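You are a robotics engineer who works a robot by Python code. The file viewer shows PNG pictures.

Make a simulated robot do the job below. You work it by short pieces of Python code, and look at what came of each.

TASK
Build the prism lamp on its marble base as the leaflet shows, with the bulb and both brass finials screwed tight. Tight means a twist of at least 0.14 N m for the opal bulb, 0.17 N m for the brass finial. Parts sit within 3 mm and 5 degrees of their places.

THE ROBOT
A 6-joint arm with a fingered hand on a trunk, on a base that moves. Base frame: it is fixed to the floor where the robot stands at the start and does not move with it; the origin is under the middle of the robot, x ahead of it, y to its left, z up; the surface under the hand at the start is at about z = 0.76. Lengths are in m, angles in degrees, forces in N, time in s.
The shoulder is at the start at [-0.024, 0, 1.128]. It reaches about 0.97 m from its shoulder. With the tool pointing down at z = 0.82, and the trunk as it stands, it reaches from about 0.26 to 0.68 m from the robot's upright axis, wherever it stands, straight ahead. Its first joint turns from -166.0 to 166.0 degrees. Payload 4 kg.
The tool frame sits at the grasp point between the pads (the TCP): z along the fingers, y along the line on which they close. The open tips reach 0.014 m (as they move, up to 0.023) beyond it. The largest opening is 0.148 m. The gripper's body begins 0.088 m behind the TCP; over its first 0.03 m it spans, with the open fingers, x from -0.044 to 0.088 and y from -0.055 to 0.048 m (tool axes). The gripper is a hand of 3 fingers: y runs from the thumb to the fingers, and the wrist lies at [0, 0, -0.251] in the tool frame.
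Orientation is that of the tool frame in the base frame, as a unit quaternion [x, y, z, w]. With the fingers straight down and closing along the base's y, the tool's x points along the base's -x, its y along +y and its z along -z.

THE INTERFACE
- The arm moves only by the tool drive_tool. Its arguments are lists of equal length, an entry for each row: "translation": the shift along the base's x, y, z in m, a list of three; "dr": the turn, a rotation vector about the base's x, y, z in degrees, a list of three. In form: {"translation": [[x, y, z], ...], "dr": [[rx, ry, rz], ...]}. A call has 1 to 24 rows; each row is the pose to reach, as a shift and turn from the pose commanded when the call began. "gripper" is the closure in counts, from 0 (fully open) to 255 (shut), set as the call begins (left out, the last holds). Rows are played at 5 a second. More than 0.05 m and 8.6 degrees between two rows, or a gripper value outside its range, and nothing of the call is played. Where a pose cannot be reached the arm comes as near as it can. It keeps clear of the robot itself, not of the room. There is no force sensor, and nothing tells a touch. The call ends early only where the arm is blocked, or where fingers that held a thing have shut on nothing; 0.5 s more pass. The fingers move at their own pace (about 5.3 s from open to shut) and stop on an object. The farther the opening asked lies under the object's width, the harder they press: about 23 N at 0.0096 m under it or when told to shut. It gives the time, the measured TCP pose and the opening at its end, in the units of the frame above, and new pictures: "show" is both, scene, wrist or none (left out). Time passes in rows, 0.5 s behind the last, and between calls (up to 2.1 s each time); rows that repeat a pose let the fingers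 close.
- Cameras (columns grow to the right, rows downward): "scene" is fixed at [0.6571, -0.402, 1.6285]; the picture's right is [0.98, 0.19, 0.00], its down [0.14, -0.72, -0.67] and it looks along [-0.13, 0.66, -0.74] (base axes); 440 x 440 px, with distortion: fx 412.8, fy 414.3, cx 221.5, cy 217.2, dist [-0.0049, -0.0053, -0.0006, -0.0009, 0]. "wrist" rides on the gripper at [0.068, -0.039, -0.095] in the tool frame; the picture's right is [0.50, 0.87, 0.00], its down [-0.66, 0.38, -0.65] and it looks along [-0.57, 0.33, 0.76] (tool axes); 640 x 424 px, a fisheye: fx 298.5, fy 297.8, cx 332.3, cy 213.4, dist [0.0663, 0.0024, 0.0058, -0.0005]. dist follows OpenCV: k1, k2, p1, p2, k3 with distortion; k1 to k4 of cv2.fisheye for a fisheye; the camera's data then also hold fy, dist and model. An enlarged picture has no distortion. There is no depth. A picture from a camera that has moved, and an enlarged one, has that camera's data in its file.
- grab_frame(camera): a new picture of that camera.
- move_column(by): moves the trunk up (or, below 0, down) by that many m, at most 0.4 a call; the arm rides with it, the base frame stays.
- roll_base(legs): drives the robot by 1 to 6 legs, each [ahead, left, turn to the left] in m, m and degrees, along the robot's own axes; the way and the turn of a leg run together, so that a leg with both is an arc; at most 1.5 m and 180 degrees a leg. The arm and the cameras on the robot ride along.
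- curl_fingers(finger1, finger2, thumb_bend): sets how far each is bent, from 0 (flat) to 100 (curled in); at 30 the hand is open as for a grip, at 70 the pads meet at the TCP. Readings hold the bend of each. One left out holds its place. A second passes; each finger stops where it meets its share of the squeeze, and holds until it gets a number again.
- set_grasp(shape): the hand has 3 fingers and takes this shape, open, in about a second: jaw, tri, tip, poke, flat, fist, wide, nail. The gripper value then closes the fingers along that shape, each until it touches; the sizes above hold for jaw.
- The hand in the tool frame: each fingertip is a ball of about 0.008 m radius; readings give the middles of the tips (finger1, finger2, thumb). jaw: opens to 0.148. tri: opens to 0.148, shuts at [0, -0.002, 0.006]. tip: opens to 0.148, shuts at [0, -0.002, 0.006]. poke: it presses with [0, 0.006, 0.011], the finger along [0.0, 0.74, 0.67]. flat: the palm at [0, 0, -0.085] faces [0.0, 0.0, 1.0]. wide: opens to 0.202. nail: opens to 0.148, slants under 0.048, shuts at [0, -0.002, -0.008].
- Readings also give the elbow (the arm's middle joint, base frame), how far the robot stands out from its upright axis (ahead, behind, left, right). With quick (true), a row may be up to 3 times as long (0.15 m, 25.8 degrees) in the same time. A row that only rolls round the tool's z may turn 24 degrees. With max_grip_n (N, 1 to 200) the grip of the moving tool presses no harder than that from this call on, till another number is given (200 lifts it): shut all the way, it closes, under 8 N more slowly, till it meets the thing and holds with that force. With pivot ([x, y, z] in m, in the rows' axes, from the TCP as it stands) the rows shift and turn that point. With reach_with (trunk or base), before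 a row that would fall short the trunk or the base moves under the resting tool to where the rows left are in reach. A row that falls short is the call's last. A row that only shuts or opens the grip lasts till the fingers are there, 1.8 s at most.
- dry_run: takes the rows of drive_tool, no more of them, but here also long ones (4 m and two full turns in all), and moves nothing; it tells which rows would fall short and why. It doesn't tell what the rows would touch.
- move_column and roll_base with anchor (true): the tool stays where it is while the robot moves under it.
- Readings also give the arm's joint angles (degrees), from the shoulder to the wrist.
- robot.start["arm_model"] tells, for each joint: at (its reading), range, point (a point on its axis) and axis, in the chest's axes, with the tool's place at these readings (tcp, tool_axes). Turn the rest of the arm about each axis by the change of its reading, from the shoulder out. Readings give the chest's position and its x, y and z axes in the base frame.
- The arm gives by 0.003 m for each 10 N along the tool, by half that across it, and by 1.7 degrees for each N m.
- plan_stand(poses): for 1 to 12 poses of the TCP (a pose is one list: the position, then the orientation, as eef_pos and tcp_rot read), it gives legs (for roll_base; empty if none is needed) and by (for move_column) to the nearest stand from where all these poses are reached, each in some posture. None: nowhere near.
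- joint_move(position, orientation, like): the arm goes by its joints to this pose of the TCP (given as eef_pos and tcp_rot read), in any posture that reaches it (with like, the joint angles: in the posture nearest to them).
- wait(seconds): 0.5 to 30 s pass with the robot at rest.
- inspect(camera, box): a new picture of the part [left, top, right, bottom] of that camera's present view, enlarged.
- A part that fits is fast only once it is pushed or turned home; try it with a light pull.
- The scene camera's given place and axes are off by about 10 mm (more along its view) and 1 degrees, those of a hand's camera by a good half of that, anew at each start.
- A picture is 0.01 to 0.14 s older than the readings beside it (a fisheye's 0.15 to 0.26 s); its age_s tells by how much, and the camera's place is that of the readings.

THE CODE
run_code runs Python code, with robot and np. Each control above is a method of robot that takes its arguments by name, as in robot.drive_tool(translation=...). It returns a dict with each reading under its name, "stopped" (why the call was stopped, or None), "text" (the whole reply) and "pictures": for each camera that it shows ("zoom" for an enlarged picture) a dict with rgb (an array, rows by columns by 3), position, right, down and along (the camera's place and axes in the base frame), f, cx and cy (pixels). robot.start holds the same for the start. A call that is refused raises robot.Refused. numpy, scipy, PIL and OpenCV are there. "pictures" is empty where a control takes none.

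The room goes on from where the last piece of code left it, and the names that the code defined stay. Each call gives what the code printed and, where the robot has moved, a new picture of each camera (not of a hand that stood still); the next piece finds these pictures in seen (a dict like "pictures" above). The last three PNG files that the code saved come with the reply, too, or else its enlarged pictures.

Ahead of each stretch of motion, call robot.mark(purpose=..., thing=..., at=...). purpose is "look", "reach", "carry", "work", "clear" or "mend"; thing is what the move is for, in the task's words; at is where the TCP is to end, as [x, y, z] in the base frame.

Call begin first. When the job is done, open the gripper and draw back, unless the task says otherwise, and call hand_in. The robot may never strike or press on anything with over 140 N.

Request:
begin()

```text
The code runs in /workdir/runs/start0.
t: 0.0
eef_pos: [0.3381, 0.2881, 1.0912]
tcp_rot: [0.0, 1.0, 0.0, 0.0]
width: 0.1478
shape: jaw
bend: [30.0, 30.0, 30.0]
fingertips: [[0.071, 0.0405, 0.0065], [-0.0709, 0.0408, 0.0056], [0.0002, -0.0814, 0.0059]]
joint angles: [-41.0, 10.6, 0.0, 102.8, -5.6, 61.1, -46.5]
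elbow: [0.1036, 0.0675, 1.4714]
trunk travel left (down, up): [-0.277, 0.04]
robot x, y, heading: [-0.0017, 0.0004, 0.1]
stands out: [0.421, 0.276, 0.345, 0.26]
chest position: [-0.0533, -0.0006, 1.132]
chest axes: [[0.9915, 0.0, -0.13], [0.0, 1.0, 0.0], [0.13, 0.0, 0.9915]]
at 0 s; pictures: scene, wrist
```

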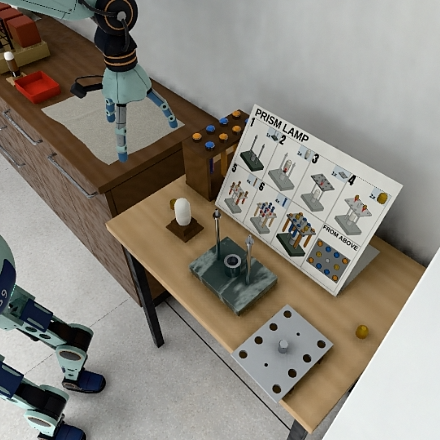

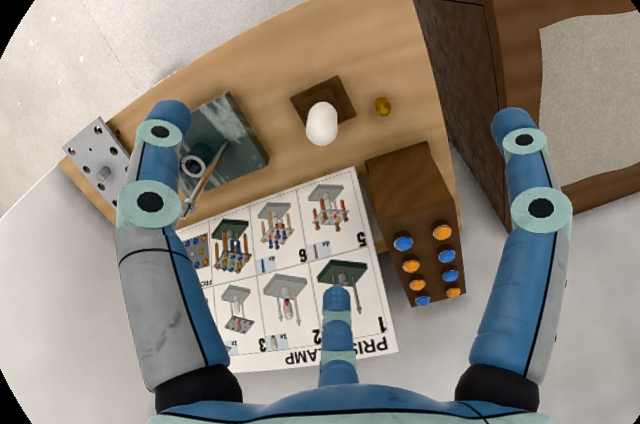

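```python
from PIL import Image
import cv2
def save(p,name,scale=1):
    im=Image.fromarray(p['rgb'] if isinstance(p,dict) else p)
    if scale!=1: im=im.resize((int(im.width*scale),int(im.height*scale)),Image.LANCZOS)
    im.save(name)
print(robot.start.keys())
print(robot.start['arm_model'])
r=robot.inspect(camera='scene',box=[210,95,410,295])
z=r['pictures']['zoom'];print({k:v for k,v in z.items() if k!='rgb'},z['rgb'].shape)
save(z,'leaf.png',2)
```

```text
dict_keys(['stopped', 'text', 't', 'eef_pos', 'tcp_rot', 'width', 'shape', 'bend', 'fingertips', 'joint angles', 'elbow', 'trunk travel left (down, up)', 'robot x, y, heading', 'stands out', 'chest position', 'chest axes', 'pictures', 'arm_model'])
{'at': [-41.04, 10.57, 0.0, 102.77, -5.61, 61.11, -46.47], 'range': [[-164.0, 164.0], [-84.0, 118.0], [0.0, 0.0], [2.0, 147.0], [-164.0, 164.0], [-115.0, 115.0], [-172.0, 172.0]], 'point': [[0.03, 0.0, -0.1675], [0.03, 0.0, 0.0], [0.0455, 0.0135, 0.1104], [0.11, 0.0697, 0.3611], [0.198, 0.1462, 0.3522], [0.3607, 0.2879, 0.259], [0.3698, 0.2879, 0.1896]], 'axis': [[0.0, 0.0, -1.0], [-0.6566, 0.7542, 0.0], [0.0, 0.0, 0.0], [-0.6566, 0.7542, 0.0], [0.6925, 0.6029, -0.3962], [-0.6827, 0.7252, -0.0898], [0.1304, 0.0, -0.9915]], 'slides': [False, False, False, False, False, False, False], 'tcp': [0.3934, 0.2879, 0.0105], 'tool_axes': [[-0.9915, 0.0002, -0.1304], [0.0002, 1.0, 0.0], [0.1304, 0.0, -0.9915]]}
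{'position': array([ 0.6571, -0.402 ,  1.6285]), 'right': array([0.982, 0.189, 0.   ]), 'down': array([ 0.1395, -0.725 , -0.6745]), 'along': array([-0.1274,  0.6623, -0.7383]), 'f': 905.6, 'cx': 25.1, 'cy': 268.4, 'age_s': 0.034} (440, 440, 3)
at 0 s; pictures: leaf.png
```

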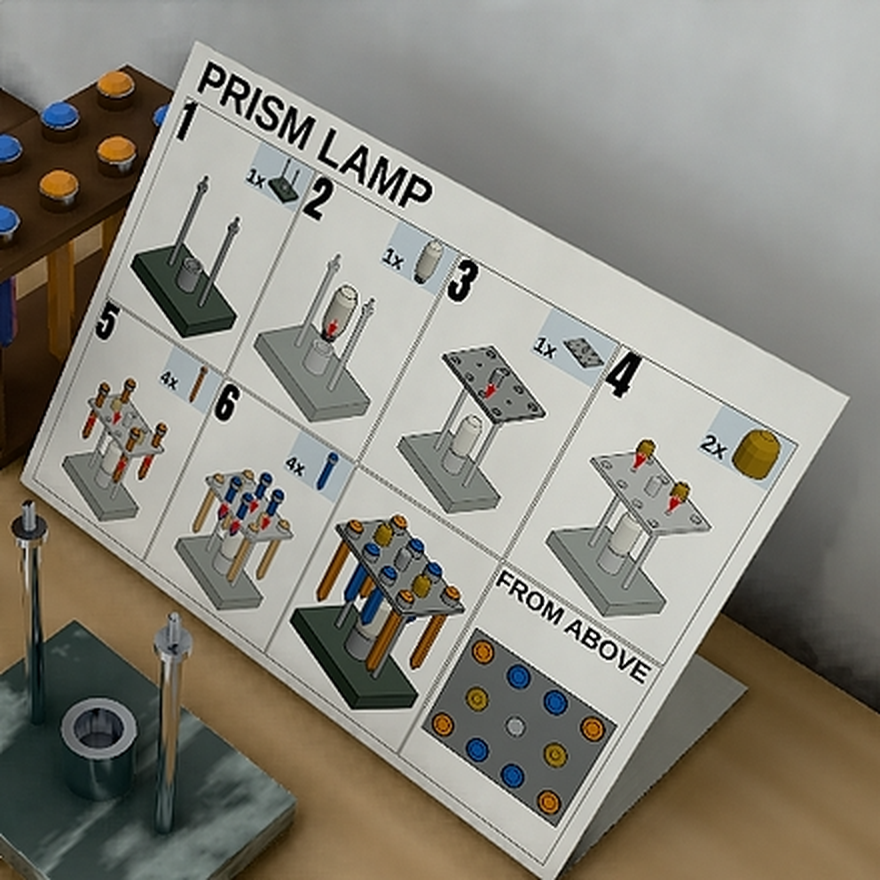

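```python
Z={}
def zoom(cam,box,name,scale=2):
    r=robot.inspect(camera=cam,box=box)
    z=r['pictures']['zoom']; Z[name]=z
    save(z,name+'.png',scale); return z
zoom('scene',[235,110,315,190],'l1')
zoom('scene',[300,145,395,240],'l2')
zoom('scene',[213,160,293,240],'l3');
```

```text
at 0 s; pictures: l1.png, l2.png, l3.png
```

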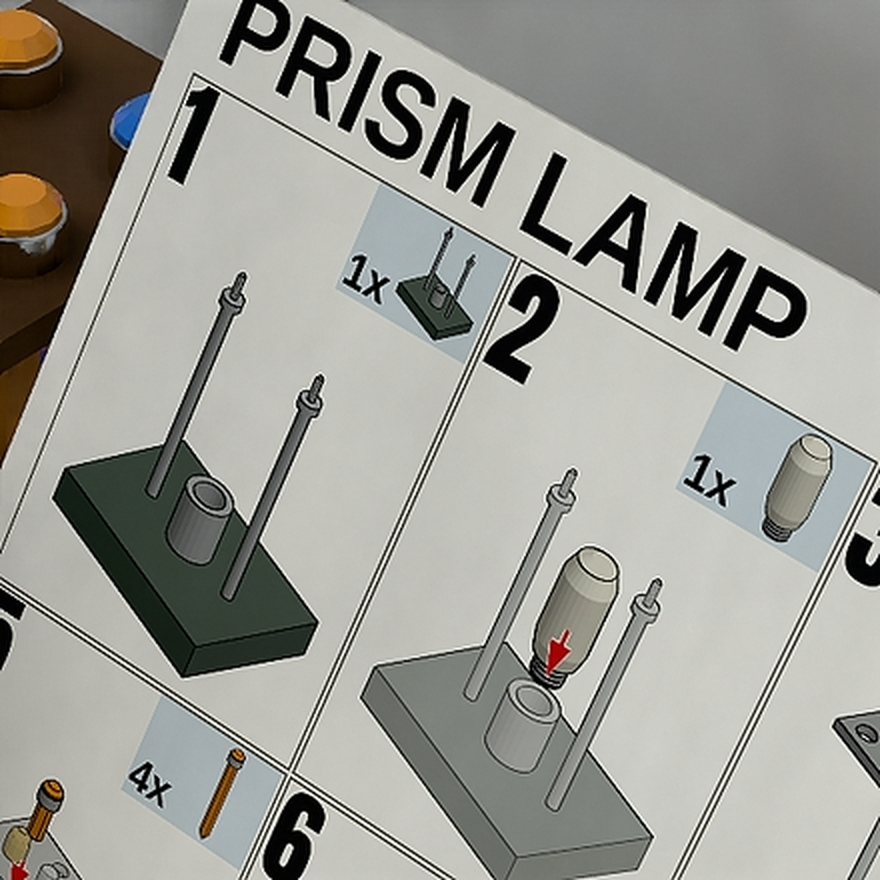

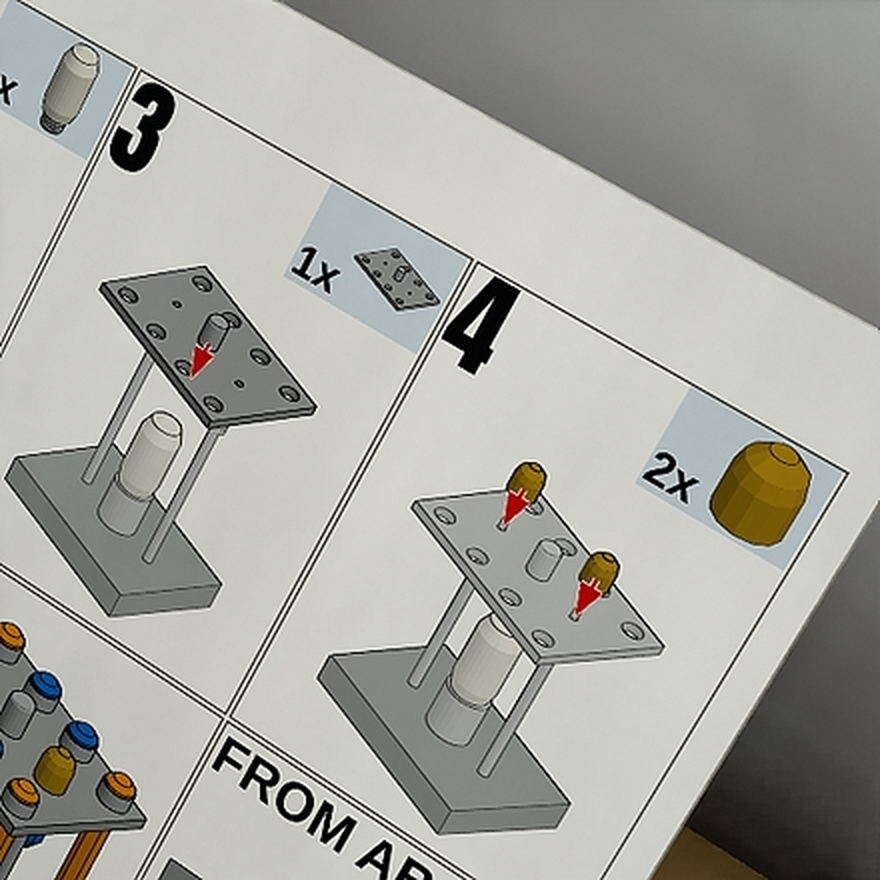

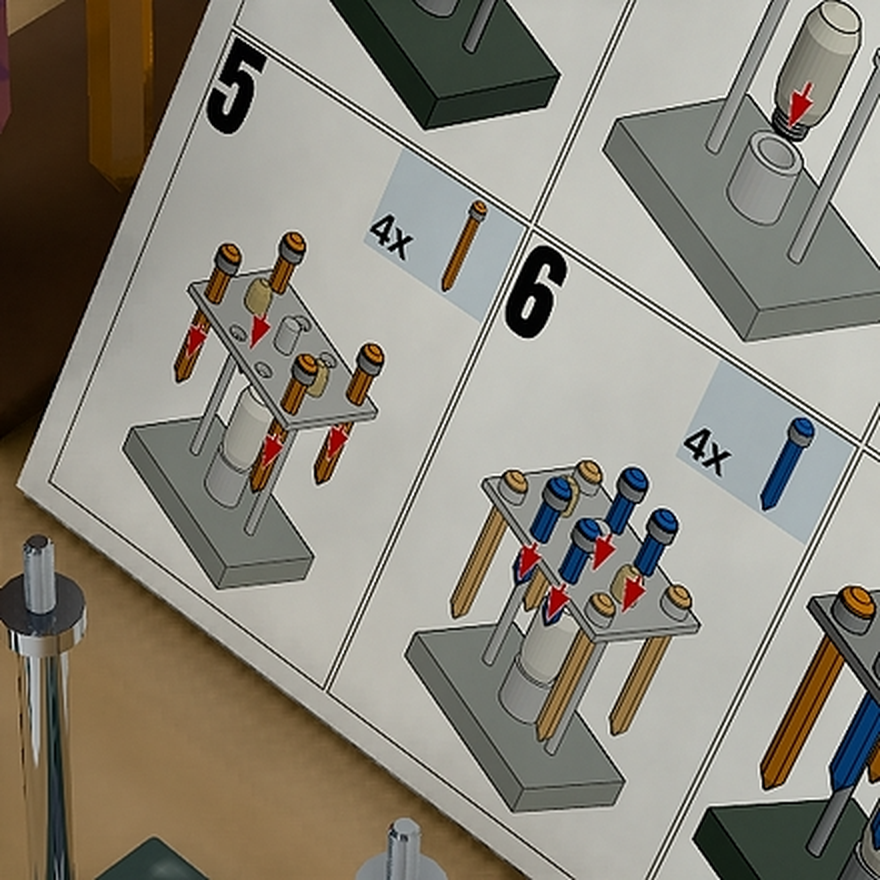

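```python
zoom('scene',[270,200,365,295],'l4')
zoom('scene',[180,200,300,320],'base')
zoom('scene',[228,295,338,405],'plate');
```

```text
at 0 s; pictures: l4.png, base.png, plate.png
```

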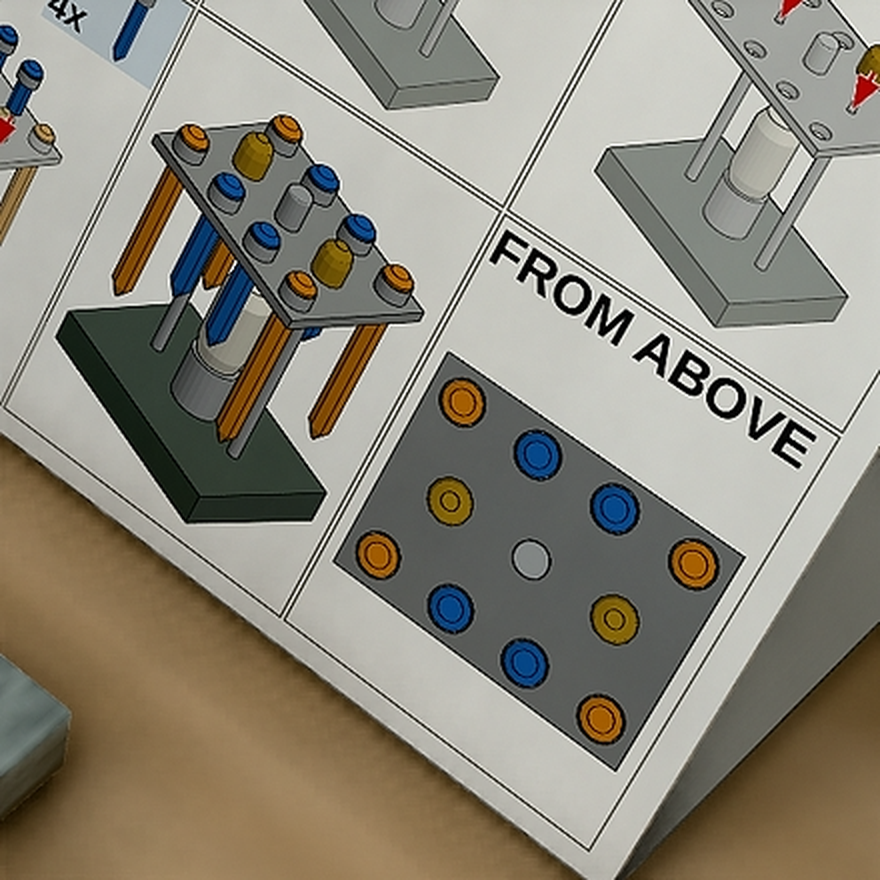

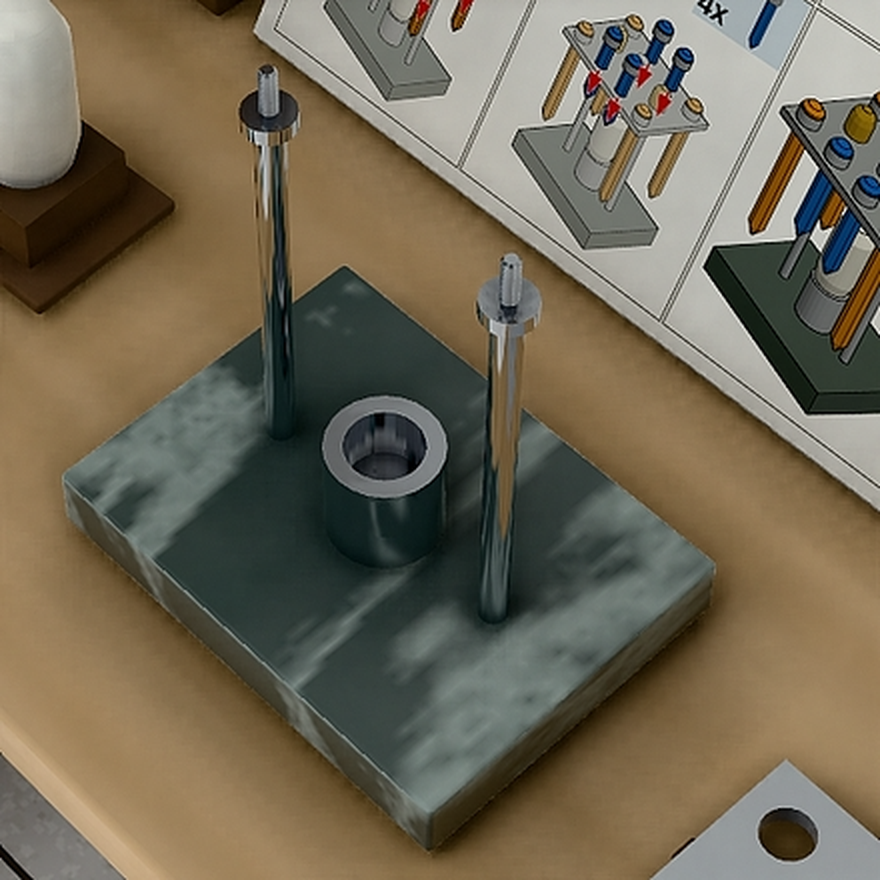

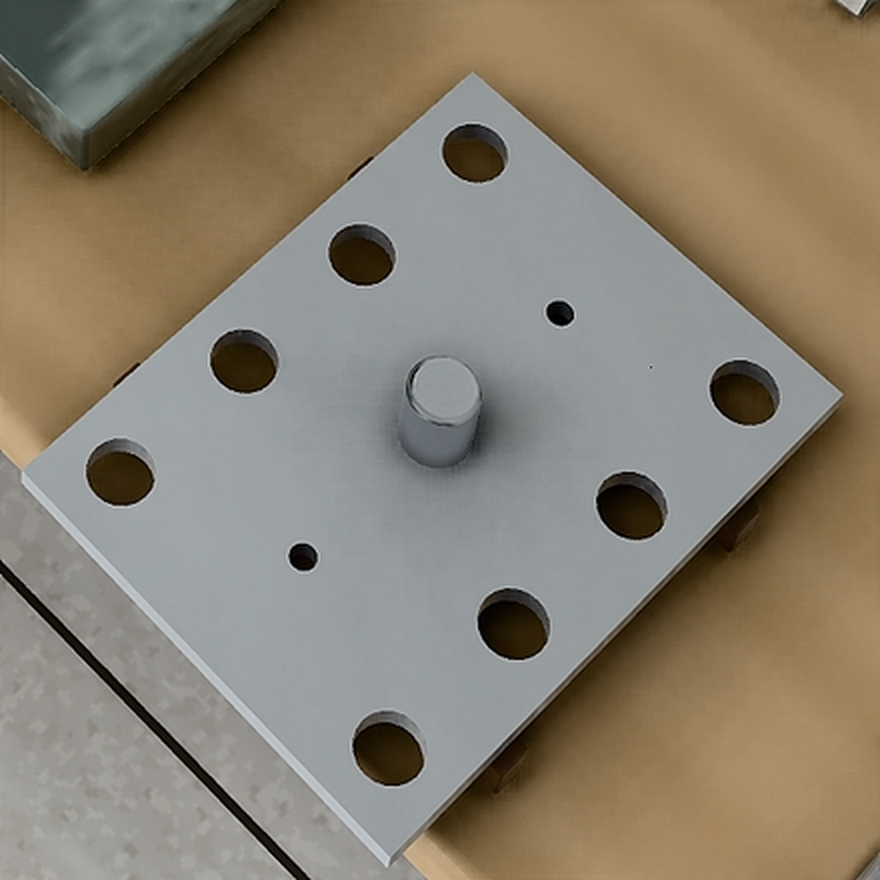

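```python
zoom('scene',[170,100,275,205],'rack')
zoom('scene',[150,180,220,250],'bulb')
zoom('scene',[325,295,400,370],'fin');
```

```text
at 0 s; pictures: rack.png, bulb.png, fin.png
```

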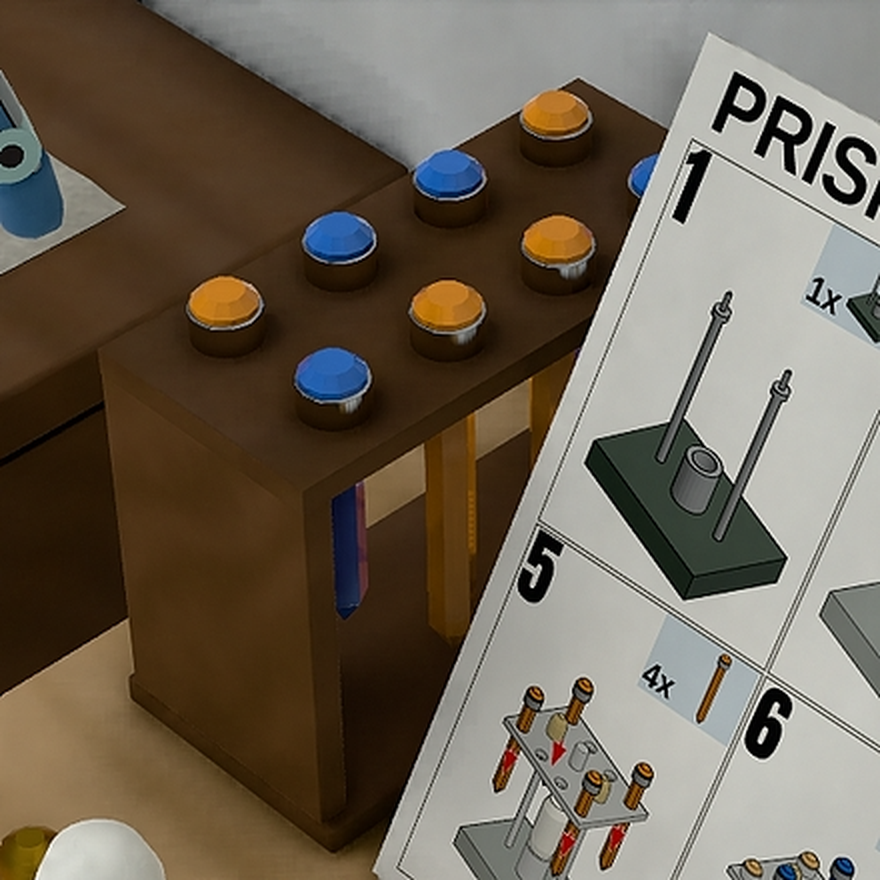

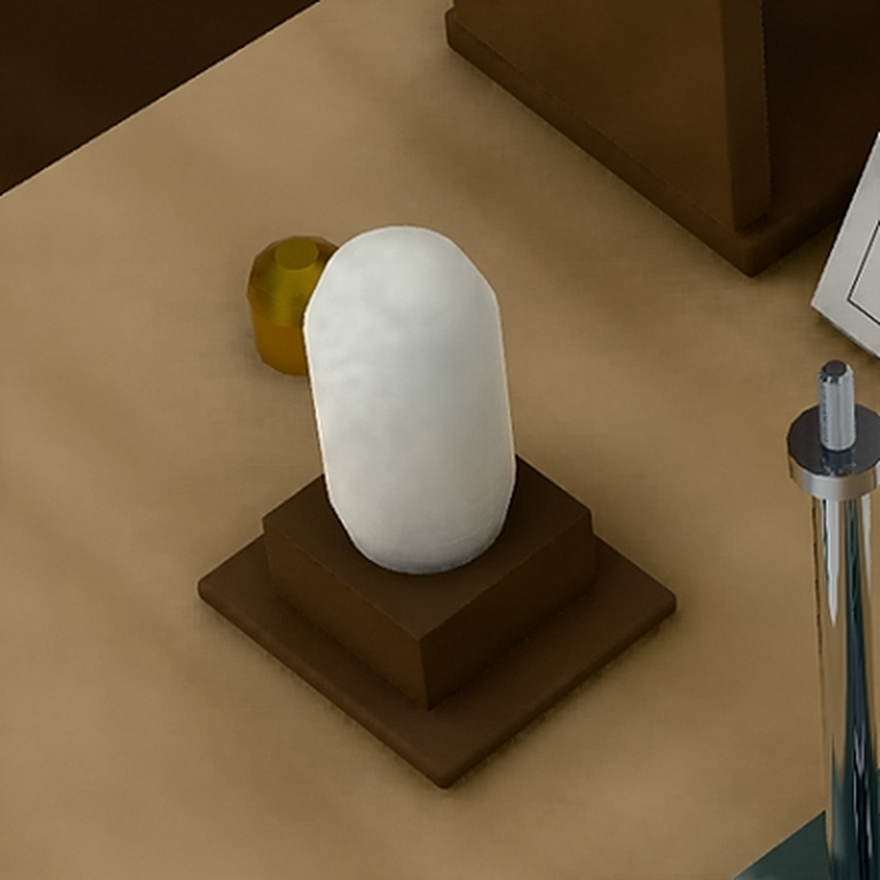

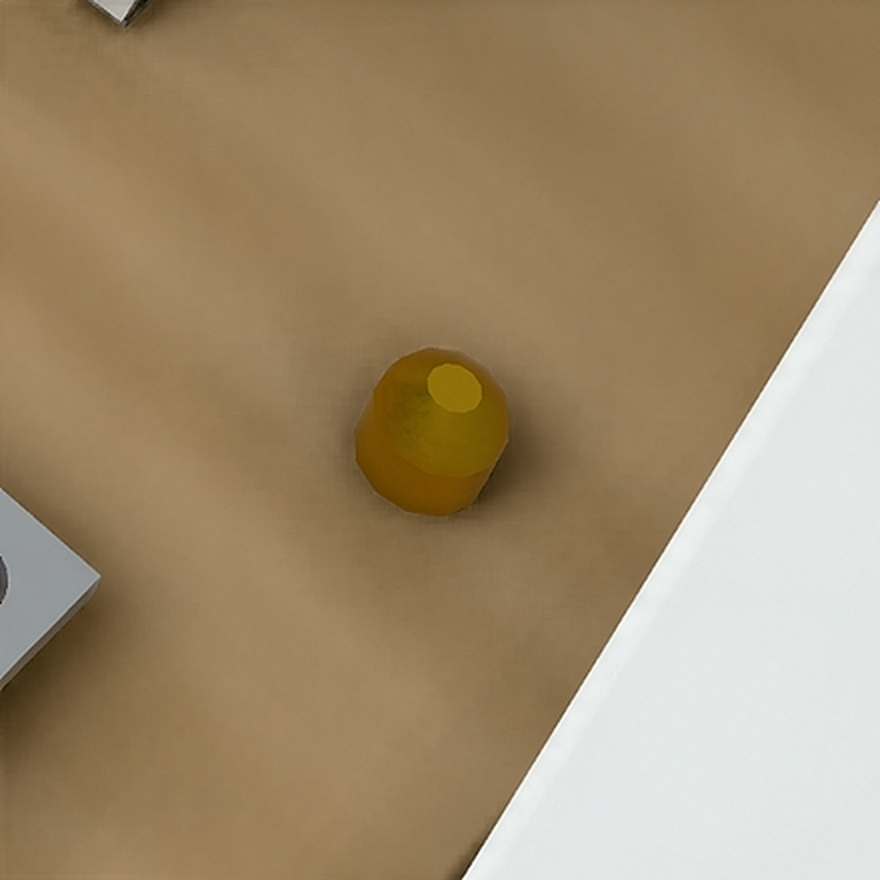

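```python
w0=robot.grab_frame(camera='wrist')
print({k:v for k,v in w0.items() if k!='pictures'})
p=w0['pictures']['wrist'];print({k:v for k,v in p.items() if k!='rgb'})
s0=robot.grab_frame(camera='scene');p=s0['pictures']['scene'];print({k:v for k,v in p.items() if k!='rgb'})
for n,b in [('w0a',[160,70,300,220]),('w0b',[280,55,420,170]),('w0c',[350,130,490,320])]:
    z=zoom('wrist',b,n); print({k:v for k,v in z.items() if k!='rgb'},z['rgb'].shape)
```

```text
{'stopped': None, 'text': 'taken', 'taken': ''}
{'position': array([0.2712, 0.2484, 1.186 ]), 'right': array([-5.009e-01,  8.654e-01, -3.000e-04]), 'down': array([0.6541, 0.3788, 0.6547]), 'along': array([ 0.5668,  0.3278, -0.7559]), 'f': 298.5, 'cx': 332.3, 'cy': 213.4, 'fy': 297.8, 'dist': array([ 0.0663,  0.0024,  0.0058, -0.0005]), 'model': 'fisheye', 'age_s': 0.185}
{'position': array([ 0.6571, -0.402 ,  1.6285]), 'right': array([0.982, 0.189, 0.   ]), 'down': array([ 0.1395, -0.725 , -0.6745]), 'along': array([-0.1274,  0.6623, -0.7383]), 'f': 412.8, 'cx': 221.5, 'cy': 217.2, 'fy': 414.3, 'dist': array([-0.0049, -0.0053, -0.0006, -0.0009,  0.    ]), 'model': 'radial', 'age_s': 0.034}
{'position': array([0.2712, 0.2484, 1.186 ]), 'right': array([-5.009e-01,  8.654e-01, -3.000e-04]), 'down': array([0.6541, 0.3788, 0.6547]), 'along': array([ 0.5668,  0.3278, -0.7559]), 'f': 1081.1, 'cx': 746.6, 'cy': 613.8, 'age_s': 0.185} (640, 640, 3)
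{'position': array([0.2712, 0.2484, 1.186 ]), 'right': array([-5.009e-01,  8.654e-01, -3.000e-04]), 'down': array([0.6541, 0.3788, 0.6547]), 'along': array([ 0.5668,  0.3278, -0.7559]), 'f': 1237.1, 'cx': 236.4, 'cy': 775.8, 'age_s': 0.185} (640, 640, 3)
{'position': array([0.2712, 0.2484, 1.186 ]), 'right': array([-5.009e-01,  8.654e-01, -3.000e-04]), 'down': array([0.6541, 0.3788, 0.6547]), 'along': array([ 0.5668,  0.3278, -0.7559]), 'f': 899.3, 'cx': 26.4, 'cy': 278.2, 'age_s': 0.185} (640, 640, 3)
at 0 s; pictures: w0a.png, w0b.png, w0c.png
```

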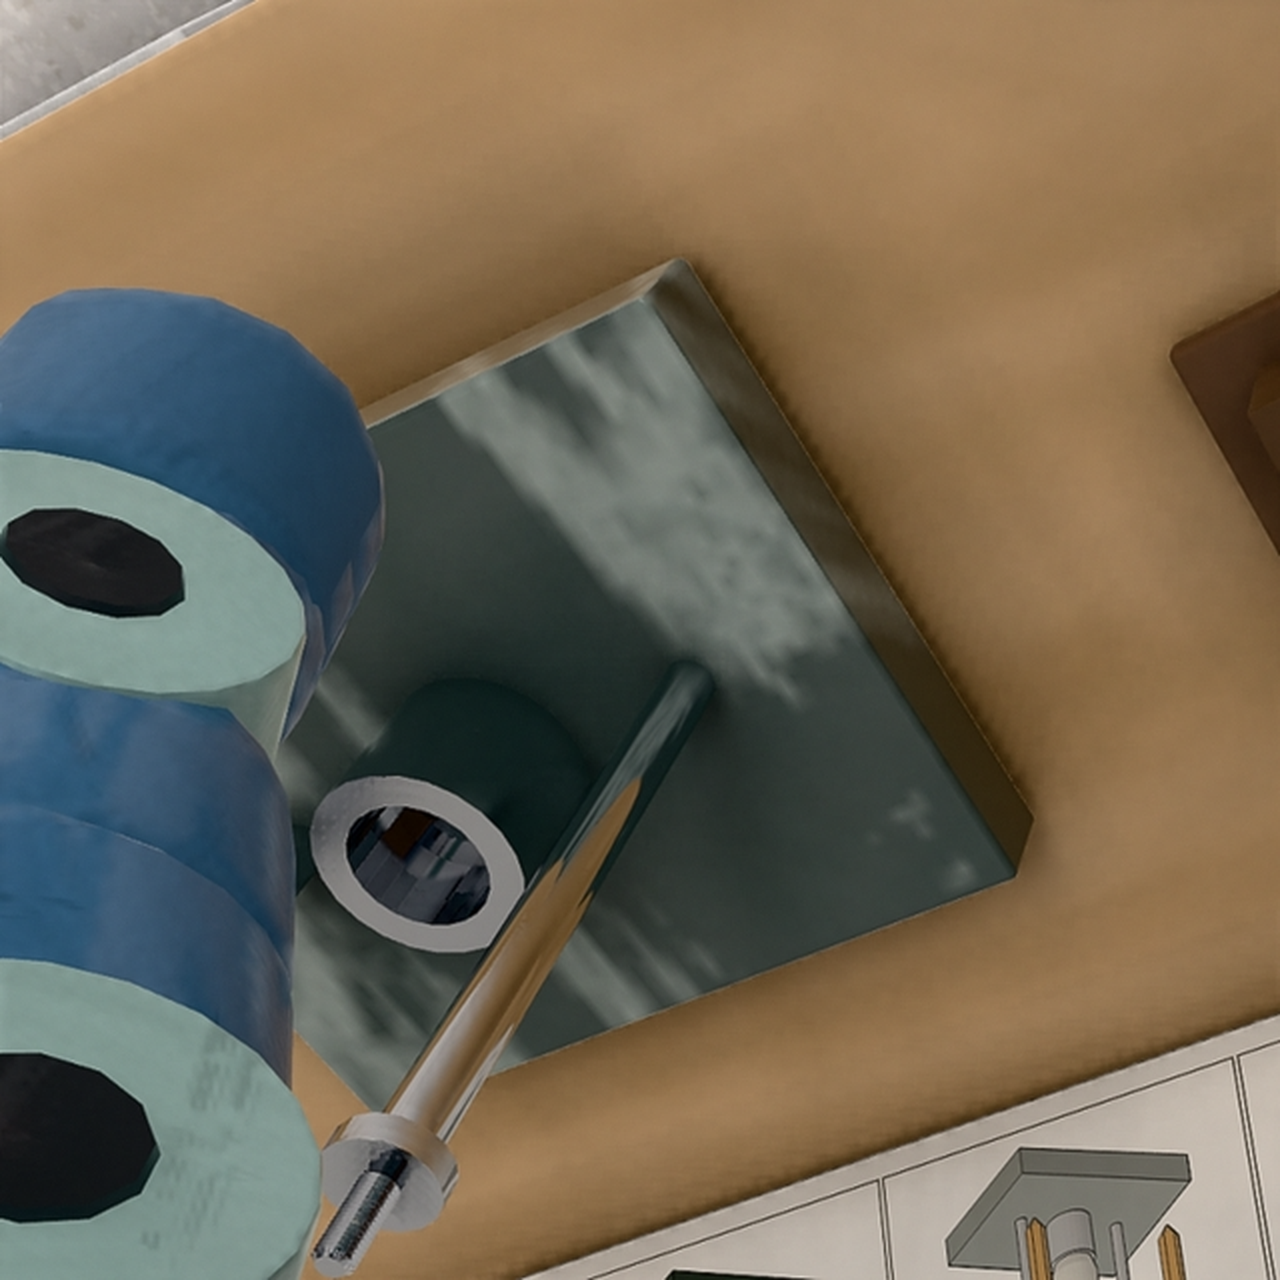

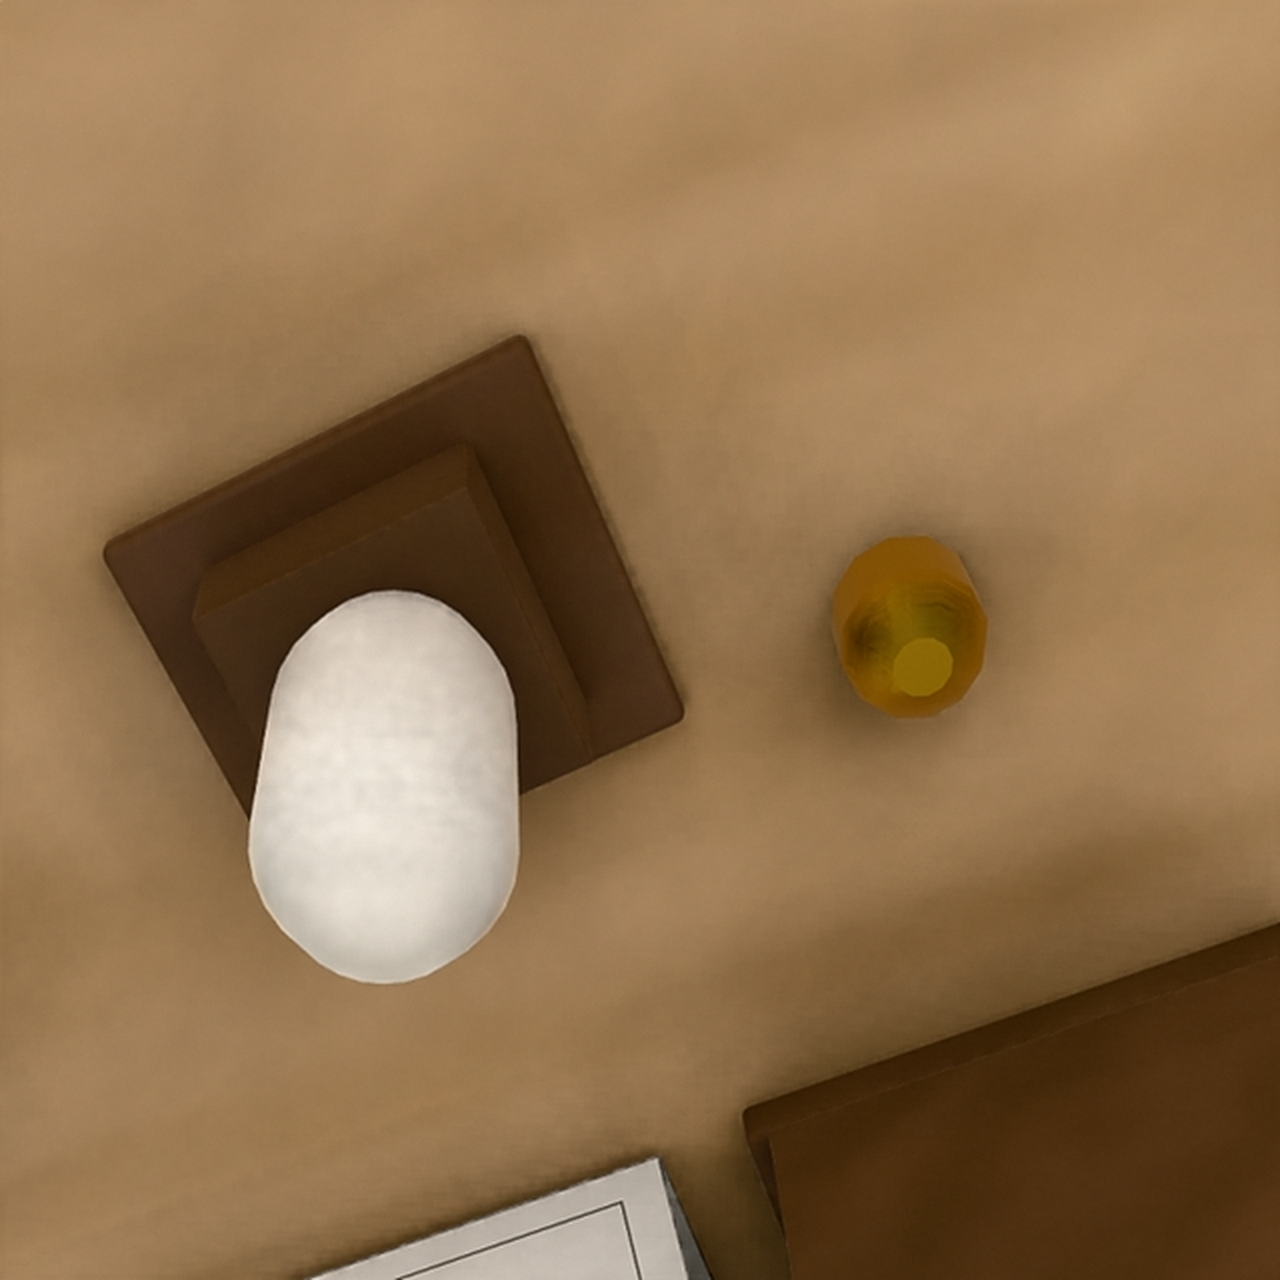

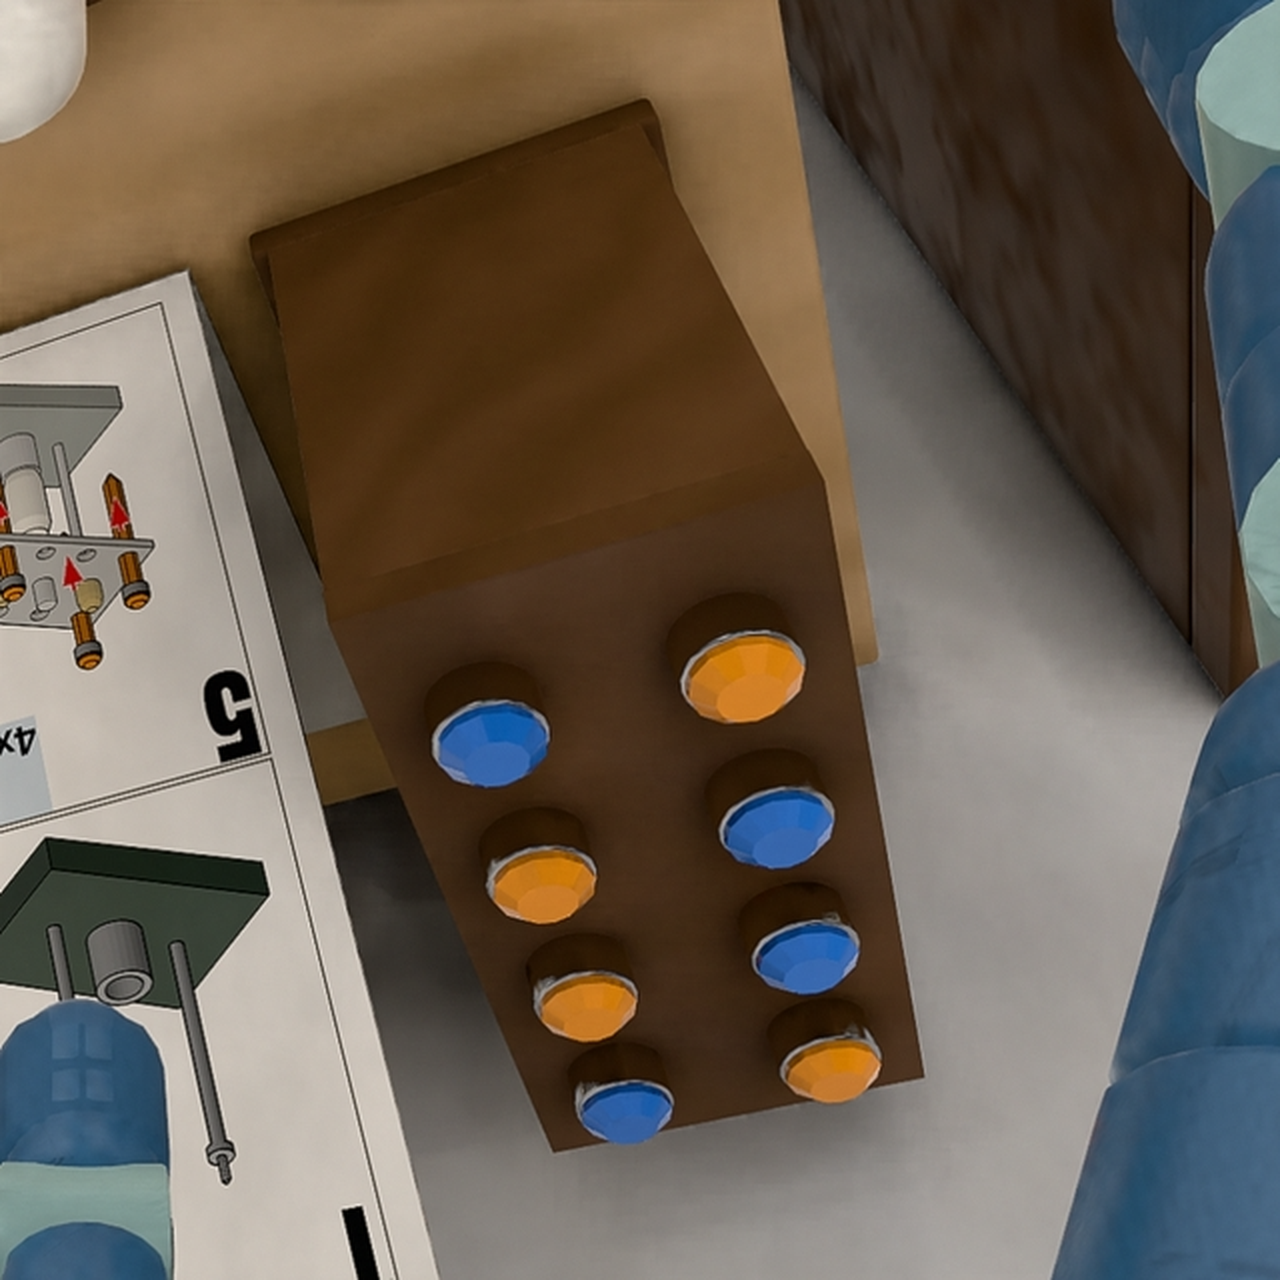

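```python
from scipy.spatial.transform import Rotation as Rot
from scipy.optimize import least_squares
np.set_printoptions(precision=4,suppress=True,linewidth=160)
def camR(z):
    M=np.array([z['right'],z['down'],z['along']]).T
    U,_,Vt=np.linalg.svd(M); return U@Vt
def isscene(z): return np.linalg.norm(np.array(z['position'])-[0.6571,-0.402,1.6285])<1e-3
CAL={'scene':np.zeros(6),'wrist':np.zeros(6)}
POSE_D={}
def pkey(z): return tuple(np.round(np.r_[z['position'],z['right']],4))
def cam(z,cal=None,pd=None):
    cal=cal or CAL; pd=POSE_D if pd is None else pd
    d=cal['scene' if isscene(z) else 'wrist']
    if not isscene(z): d=d+pd.get(pkey(z),0)
    if 'R' not in z: z['R']=camR(z)
    R=z['R']; return np.array(z['position'])+R@d[:3], R@Rot.from_rotvec(d[3:]).as_matrix()
def proj(z,P,cal=None,pd=None,s=2):
    if isinstance(z,str): z=Z[z]
    C,R=cam(z,cal,pd); q=(np.atleast_2d(P)-C)@R
    uv=np.c_[z['f']*q[:,0]/q[:,2]+z['cx'],z['f']*q[:,1]/q[:,2]+z['cy']]
    return ((uv+0.5)*s-0.5).squeeze()
def ray(z,uv,s=2):
    if isinstance(z,str): z=Z[z]
    C,R=cam(z); u=(np.array(uv,float)+0.5)/s-0.5
    d=R@np.array([(u[0]-z['cx'])/z['f'],(u[1]-z['cy'])/z['f'],1]); return C,d/np.linalg.norm(d)
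def onz(z,uv,h,s=2):
    C,d=ray(z,uv,s); return C+d*(h-C[2])/d[2]
def tri(obs):
    A=np.zeros((3,3));b=np.zeros(3)
    for n,uv in obs:
        C,d=ray(n,uv);M=np.eye(3)-np.outer(d,d);A+=M;b+=M@C
    return np.linalg.solve(A,b)
OBS={}
def add(pic,**kw):
    for k,v in kw.items(): OBS.setdefault(k,{})[pic]=v
add('base',studL=(267,70),studR=(511,259),sock=(385,446),bNL=(63,476),bFL=(345,266),bFR=(716,567),bNR=(429,815))
add('w0a',studL=(335,1260),sock=(418,864),bNL=(643,298),bFL=(1016,874))
add('bulb',finA=(295,253),hNL=(263,520),hNR=(423,638),leafBL=(812,305))
add('w0b',finA=(922,667),hNR=(193,620),hNL=(467,487),leafBL=(658,1158))
add('rack',L0=(225,291),L1=(340,226),L2=(449,165),L3=(555,104),R0=(333,364),R1=(447,295),R2=(558,230),rNL=(100,349),rNR=(303,492),rFL=(579,78))
add('w0c',L0=(744,697),L1=(778,845),L2=(808,974),L3=(833,1085),R0=(490,762),R1=(541,901),R2=(585,1021),R3=(625,1125),rNL=(826,483),rNR=(331,622),rFL=(924,1078),rFR=(553,1151))
LEVEL=[['L0','L1','L2','L3','R0','R1','R2','R3'],['rNL','rNR','rFL','rFR'],['bNL','bFL','bFR','bNR'],['studL','studR'],['hNL','hNR']]
PT={}
def ba(verbose=True,sig=2.0):
    names=[k for k in OBS if len({pkey(Z[p]) for p in OBS[k]})>=2]
    for g in LEVEL:
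        if any(k in names for k in g): names+=[k for k in g if k in OBS and k not in names]
    X0={}
    for k in names:
        if len({pkey(Z[p]) for p in OBS[k]})>=2: X0[k]=tri(list(OBS[k].items()))
    for g in LEVEL:
        hs=[X0[k][2] for k in g if k in X0]
        for k in g:
            if k in names and k not in X0: p=list(OBS[k])[0]; X0[k]=onz(p,OBS[k][p],np.mean(hs))
    pics=sorted({p for k in names for p in OBS[k]})
    keys=sorted({pkey(Z[p]) for p in pics if not isscene(Z[p])})
    idx={k:i for i,k in enumerate(names)}
    per={p:([idx[k] for k in names if p in OBS[k]],np.array([OBS[k][p] for k in names if p in OBS[k]],float)) for p in pics}
    n0=12+6*len(keys)
    def unpack(x): return {'scene':x[:6],'wrist':x[6:12]},{k:x[12+6*i:18+6*i] for i,k in enumerate(keys)},x[n0:].reshape(-1,3)
    def res(x):
        cal,pd,X=unpack(x); r=[]
        for p in pics:
            ii,uv=per[p]; r.append(((np.atleast_2d(proj(Z[p],X[ii],cal,pd))-uv)/sig).ravel())
        r.append(cal['scene']/[.008,.008,.015,.015,.015,.015]); r.append(cal['wrist']/[.005,.005,.008,.009,.009,.009])
        for k in keys: r.append(pd[k]/[.0003,.0003,.0003,.001,.001,.001])
        for g in LEVEL:
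            h=np.array([X[idx[k],2] for k in g if k in idx])
            if len(h)>1: r.append((h-h.mean())/0.0003)
        return np.concatenate(r)
    x0=np.r_[CAL['scene'],CAL['wrist'],np.zeros(6*len(keys)),np.array([X0[k] for k in names]).ravel()]
    s=least_squares(res,x0,loss='soft_l1',f_scale=2,x_scale=0.001)
    cal,pd,X=unpack(s.x); CAL.update(cal); POSE_D.clear(); POSE_D.update(pd)
    sd=np.sqrt(np.diag(np.linalg.inv(s.jac.T@s.jac)))
    for k in names: PT[k]=X[idx[k]]
    print('scene',cal['scene'][:3]*1e3,np.degrees(cal['scene'][3:]),'sd',sd[:3]*1e3)
    print('wrist',cal['wrist'][:3]*1e3,np.degrees(cal['wrist'][3:]),'sd',sd[6:9]*1e3,np.degrees(sd[9:12]))
    if verbose:
        for k in names: print(k,PT[k],'sd',np.round(sd[n0+3*idx[k]:n0+3*idx[k]+3]*1e3,1),{p:round(float(np.linalg.norm(proj(p,PT[k])-OBS[k][p])),1) for p in OBS[k]})
ba()
```

```text
scene [1.2005 3.4795 4.9243] [-0.4895  0.2674  1.6155] sd [ 6.7686  6.1202 13.9776]
wrist [ 0.7374  0.6682 -2.9554] [ 0.008   0.0626 -0.4362] sd [4.9189 4.5822 7.1257] [0.2632 0.4304 0.3889]
studL [0.5342 0.2084 0.9563] sd [6.4 5.5 7.4] {'base': 0.3, 'w0a': 0.2}
sock [0.5755 0.177  0.8157] sd [7.2 5.9 9.4] {'base': 0.3, 'w0a': 0.2}
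bNL [0.4642 0.1776 0.7735] sd [ 6.4  5.8 10. ] {'base': 0.6, 'w0a': 0.3}
bFL [0.5449 0.2844 0.7734] sd [ 7.3  6.3 10. ] {'base': 0.6, 'w0a': 0.3}
finA [0.3711 0.3942 0.7721] sd [ 6.4  7.2 10.3] {'bulb': 0.4, 'w0b': 0.3}
hNL [0.3845 0.3124 0.7738] sd [ 6.2  6.3 10.1] {'bulb': 1.0, 'w0b': 0.6}
hNR [0.4265 0.284  0.7738] sd [ 6.4  6.1 10.1] {'bulb': 2.3, 'w0b': 1.6}
leafBL [0.4867 0.4179 0.7486] sd [ 7.2  7.7 10.6] {'bulb': 0.3, 'w0b': 0.3}
L0 [0.4264 0.5046 0.9262] sd [6.6 8.1 8. ] {'rack': 0.6, 'w0c': 0.3}
L1 [0.4572 0.5452 0.9262] sd [7.  8.7 8. ] {'rack': 1.1, 'w0c': 0.9}
L2 [0.488  0.5859 0.9262] sd [7.4 9.3 8. ] {'rack': 0.8, 'w0c': 0.4}
L3 [0.5189 0.6267 0.9262] sd [ 7.8 10.1  8. ] {'rack': 0.1, 'w0c': 0.1}
R0 [0.4686 0.4722 0.9262] sd [6.8 7.6 8. ] {'rack': 0.3, 'w0c': 0.3}
R1 [0.4993 0.5127 0.9262] sd [7.2 8.2 8. ] {'rack': 1.3, 'w0c': 0.6}
R2 [0.5303 0.5533 0.9262] sd [7.6 8.9 8. ] {'rack': 1.3, 'w0c': 0.8}
rNL [0.385  0.4933 0.9071] sd [6.5 8.  8.2] {'rack': 1.2, 'w0c': 0.5}
rNR [0.466  0.431  0.9071] sd [6.7 7.2 8.2] {'rack': 0.8, 'w0c': 0.4}
rFL [0.5215 0.6727 0.9071] sd [ 8.  11.   8.2] {'rack': 0.9, 'w0c': 1.0}
R3 [0.5606 0.5937 0.9262] sd [8.1 9.6 8. ] {'w0c': 0.0}
rFR [0.6028 0.6103 0.9071] sd [ 8.8 10.   8.2] {'w0c': 0.0}
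bFR [0.6873 0.1752 0.7735] sd [ 8.8  6.3 10. ] {'base': 0.0}
bNR [0.6057 0.0689 0.7735] sd [ 7.6  6.  10. ] {'base': 0.0}
studR [0.6156 0.1464 0.9563] sd [7.2 5.7 7.5] {'base': 0.0}
at 0 s; pictures: none, as the robot has not moved
```

```python
zoom('scene',[0,0,440,440],'all',2)
zt=0.749
print('finB',onz('fin',(454,388),0.772))
for k,uv in dict(TL=(195,41),TR=(849,398),BL=(21,482),BR=(552,880)).items():
    print(k,[onz('l1' if 0 else Z.setdefault('leaf',robot.inspect(camera='scene',box=[210,95,410,295])['pictures']['zoom']),uv,h) for h in (zt,1.0)])
for h in (0.757,0.765,0.775):
    a,b=onz('plate',(560,313),h),onz('plate',(303,557),h); print(h,a,b,np.linalg.norm(a-b))
print(np.linalg.norm(PT['studL']-PT['studR']))
zoom('wrist',[50,105,170,225],'w0d',2)
zoom('wrist',[170,160,410,400],'w0e',2);
```

```text
finB [0.8864 0.0722 0.772 ]
TL [array([0.543 , 0.9531, 0.749 ]), array([0.5761, 0.564 , 1.    ])]
TR [array([1.038 , 0.5809, 0.749 ]), array([0.9288, 0.2988, 1.    ])]
BL [array([0.4874, 0.416 , 0.749 ]), array([0.5365, 0.1812, 1.    ])]
BR [array([0.8304, 0.1617, 0.749 ]), array([ 0.7809, -0.    ,  1.    ])]
0.757 [0.7446 0.0428 0.757 ] [ 0.68   -0.0384  0.757 ] 0.10375157710924292
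0.765 [0.7438 0.0387 0.765 ] [ 0.6798 -0.0417  0.765 ] 0.10279259881376783
0.775 [0.7428 0.0336 0.775 ] [ 0.6795 -0.0459  0.775 ] 0.101593875944424
0.10238395635028043
at 0 s; pictures: all.png, w0d.png, w0e.png
```

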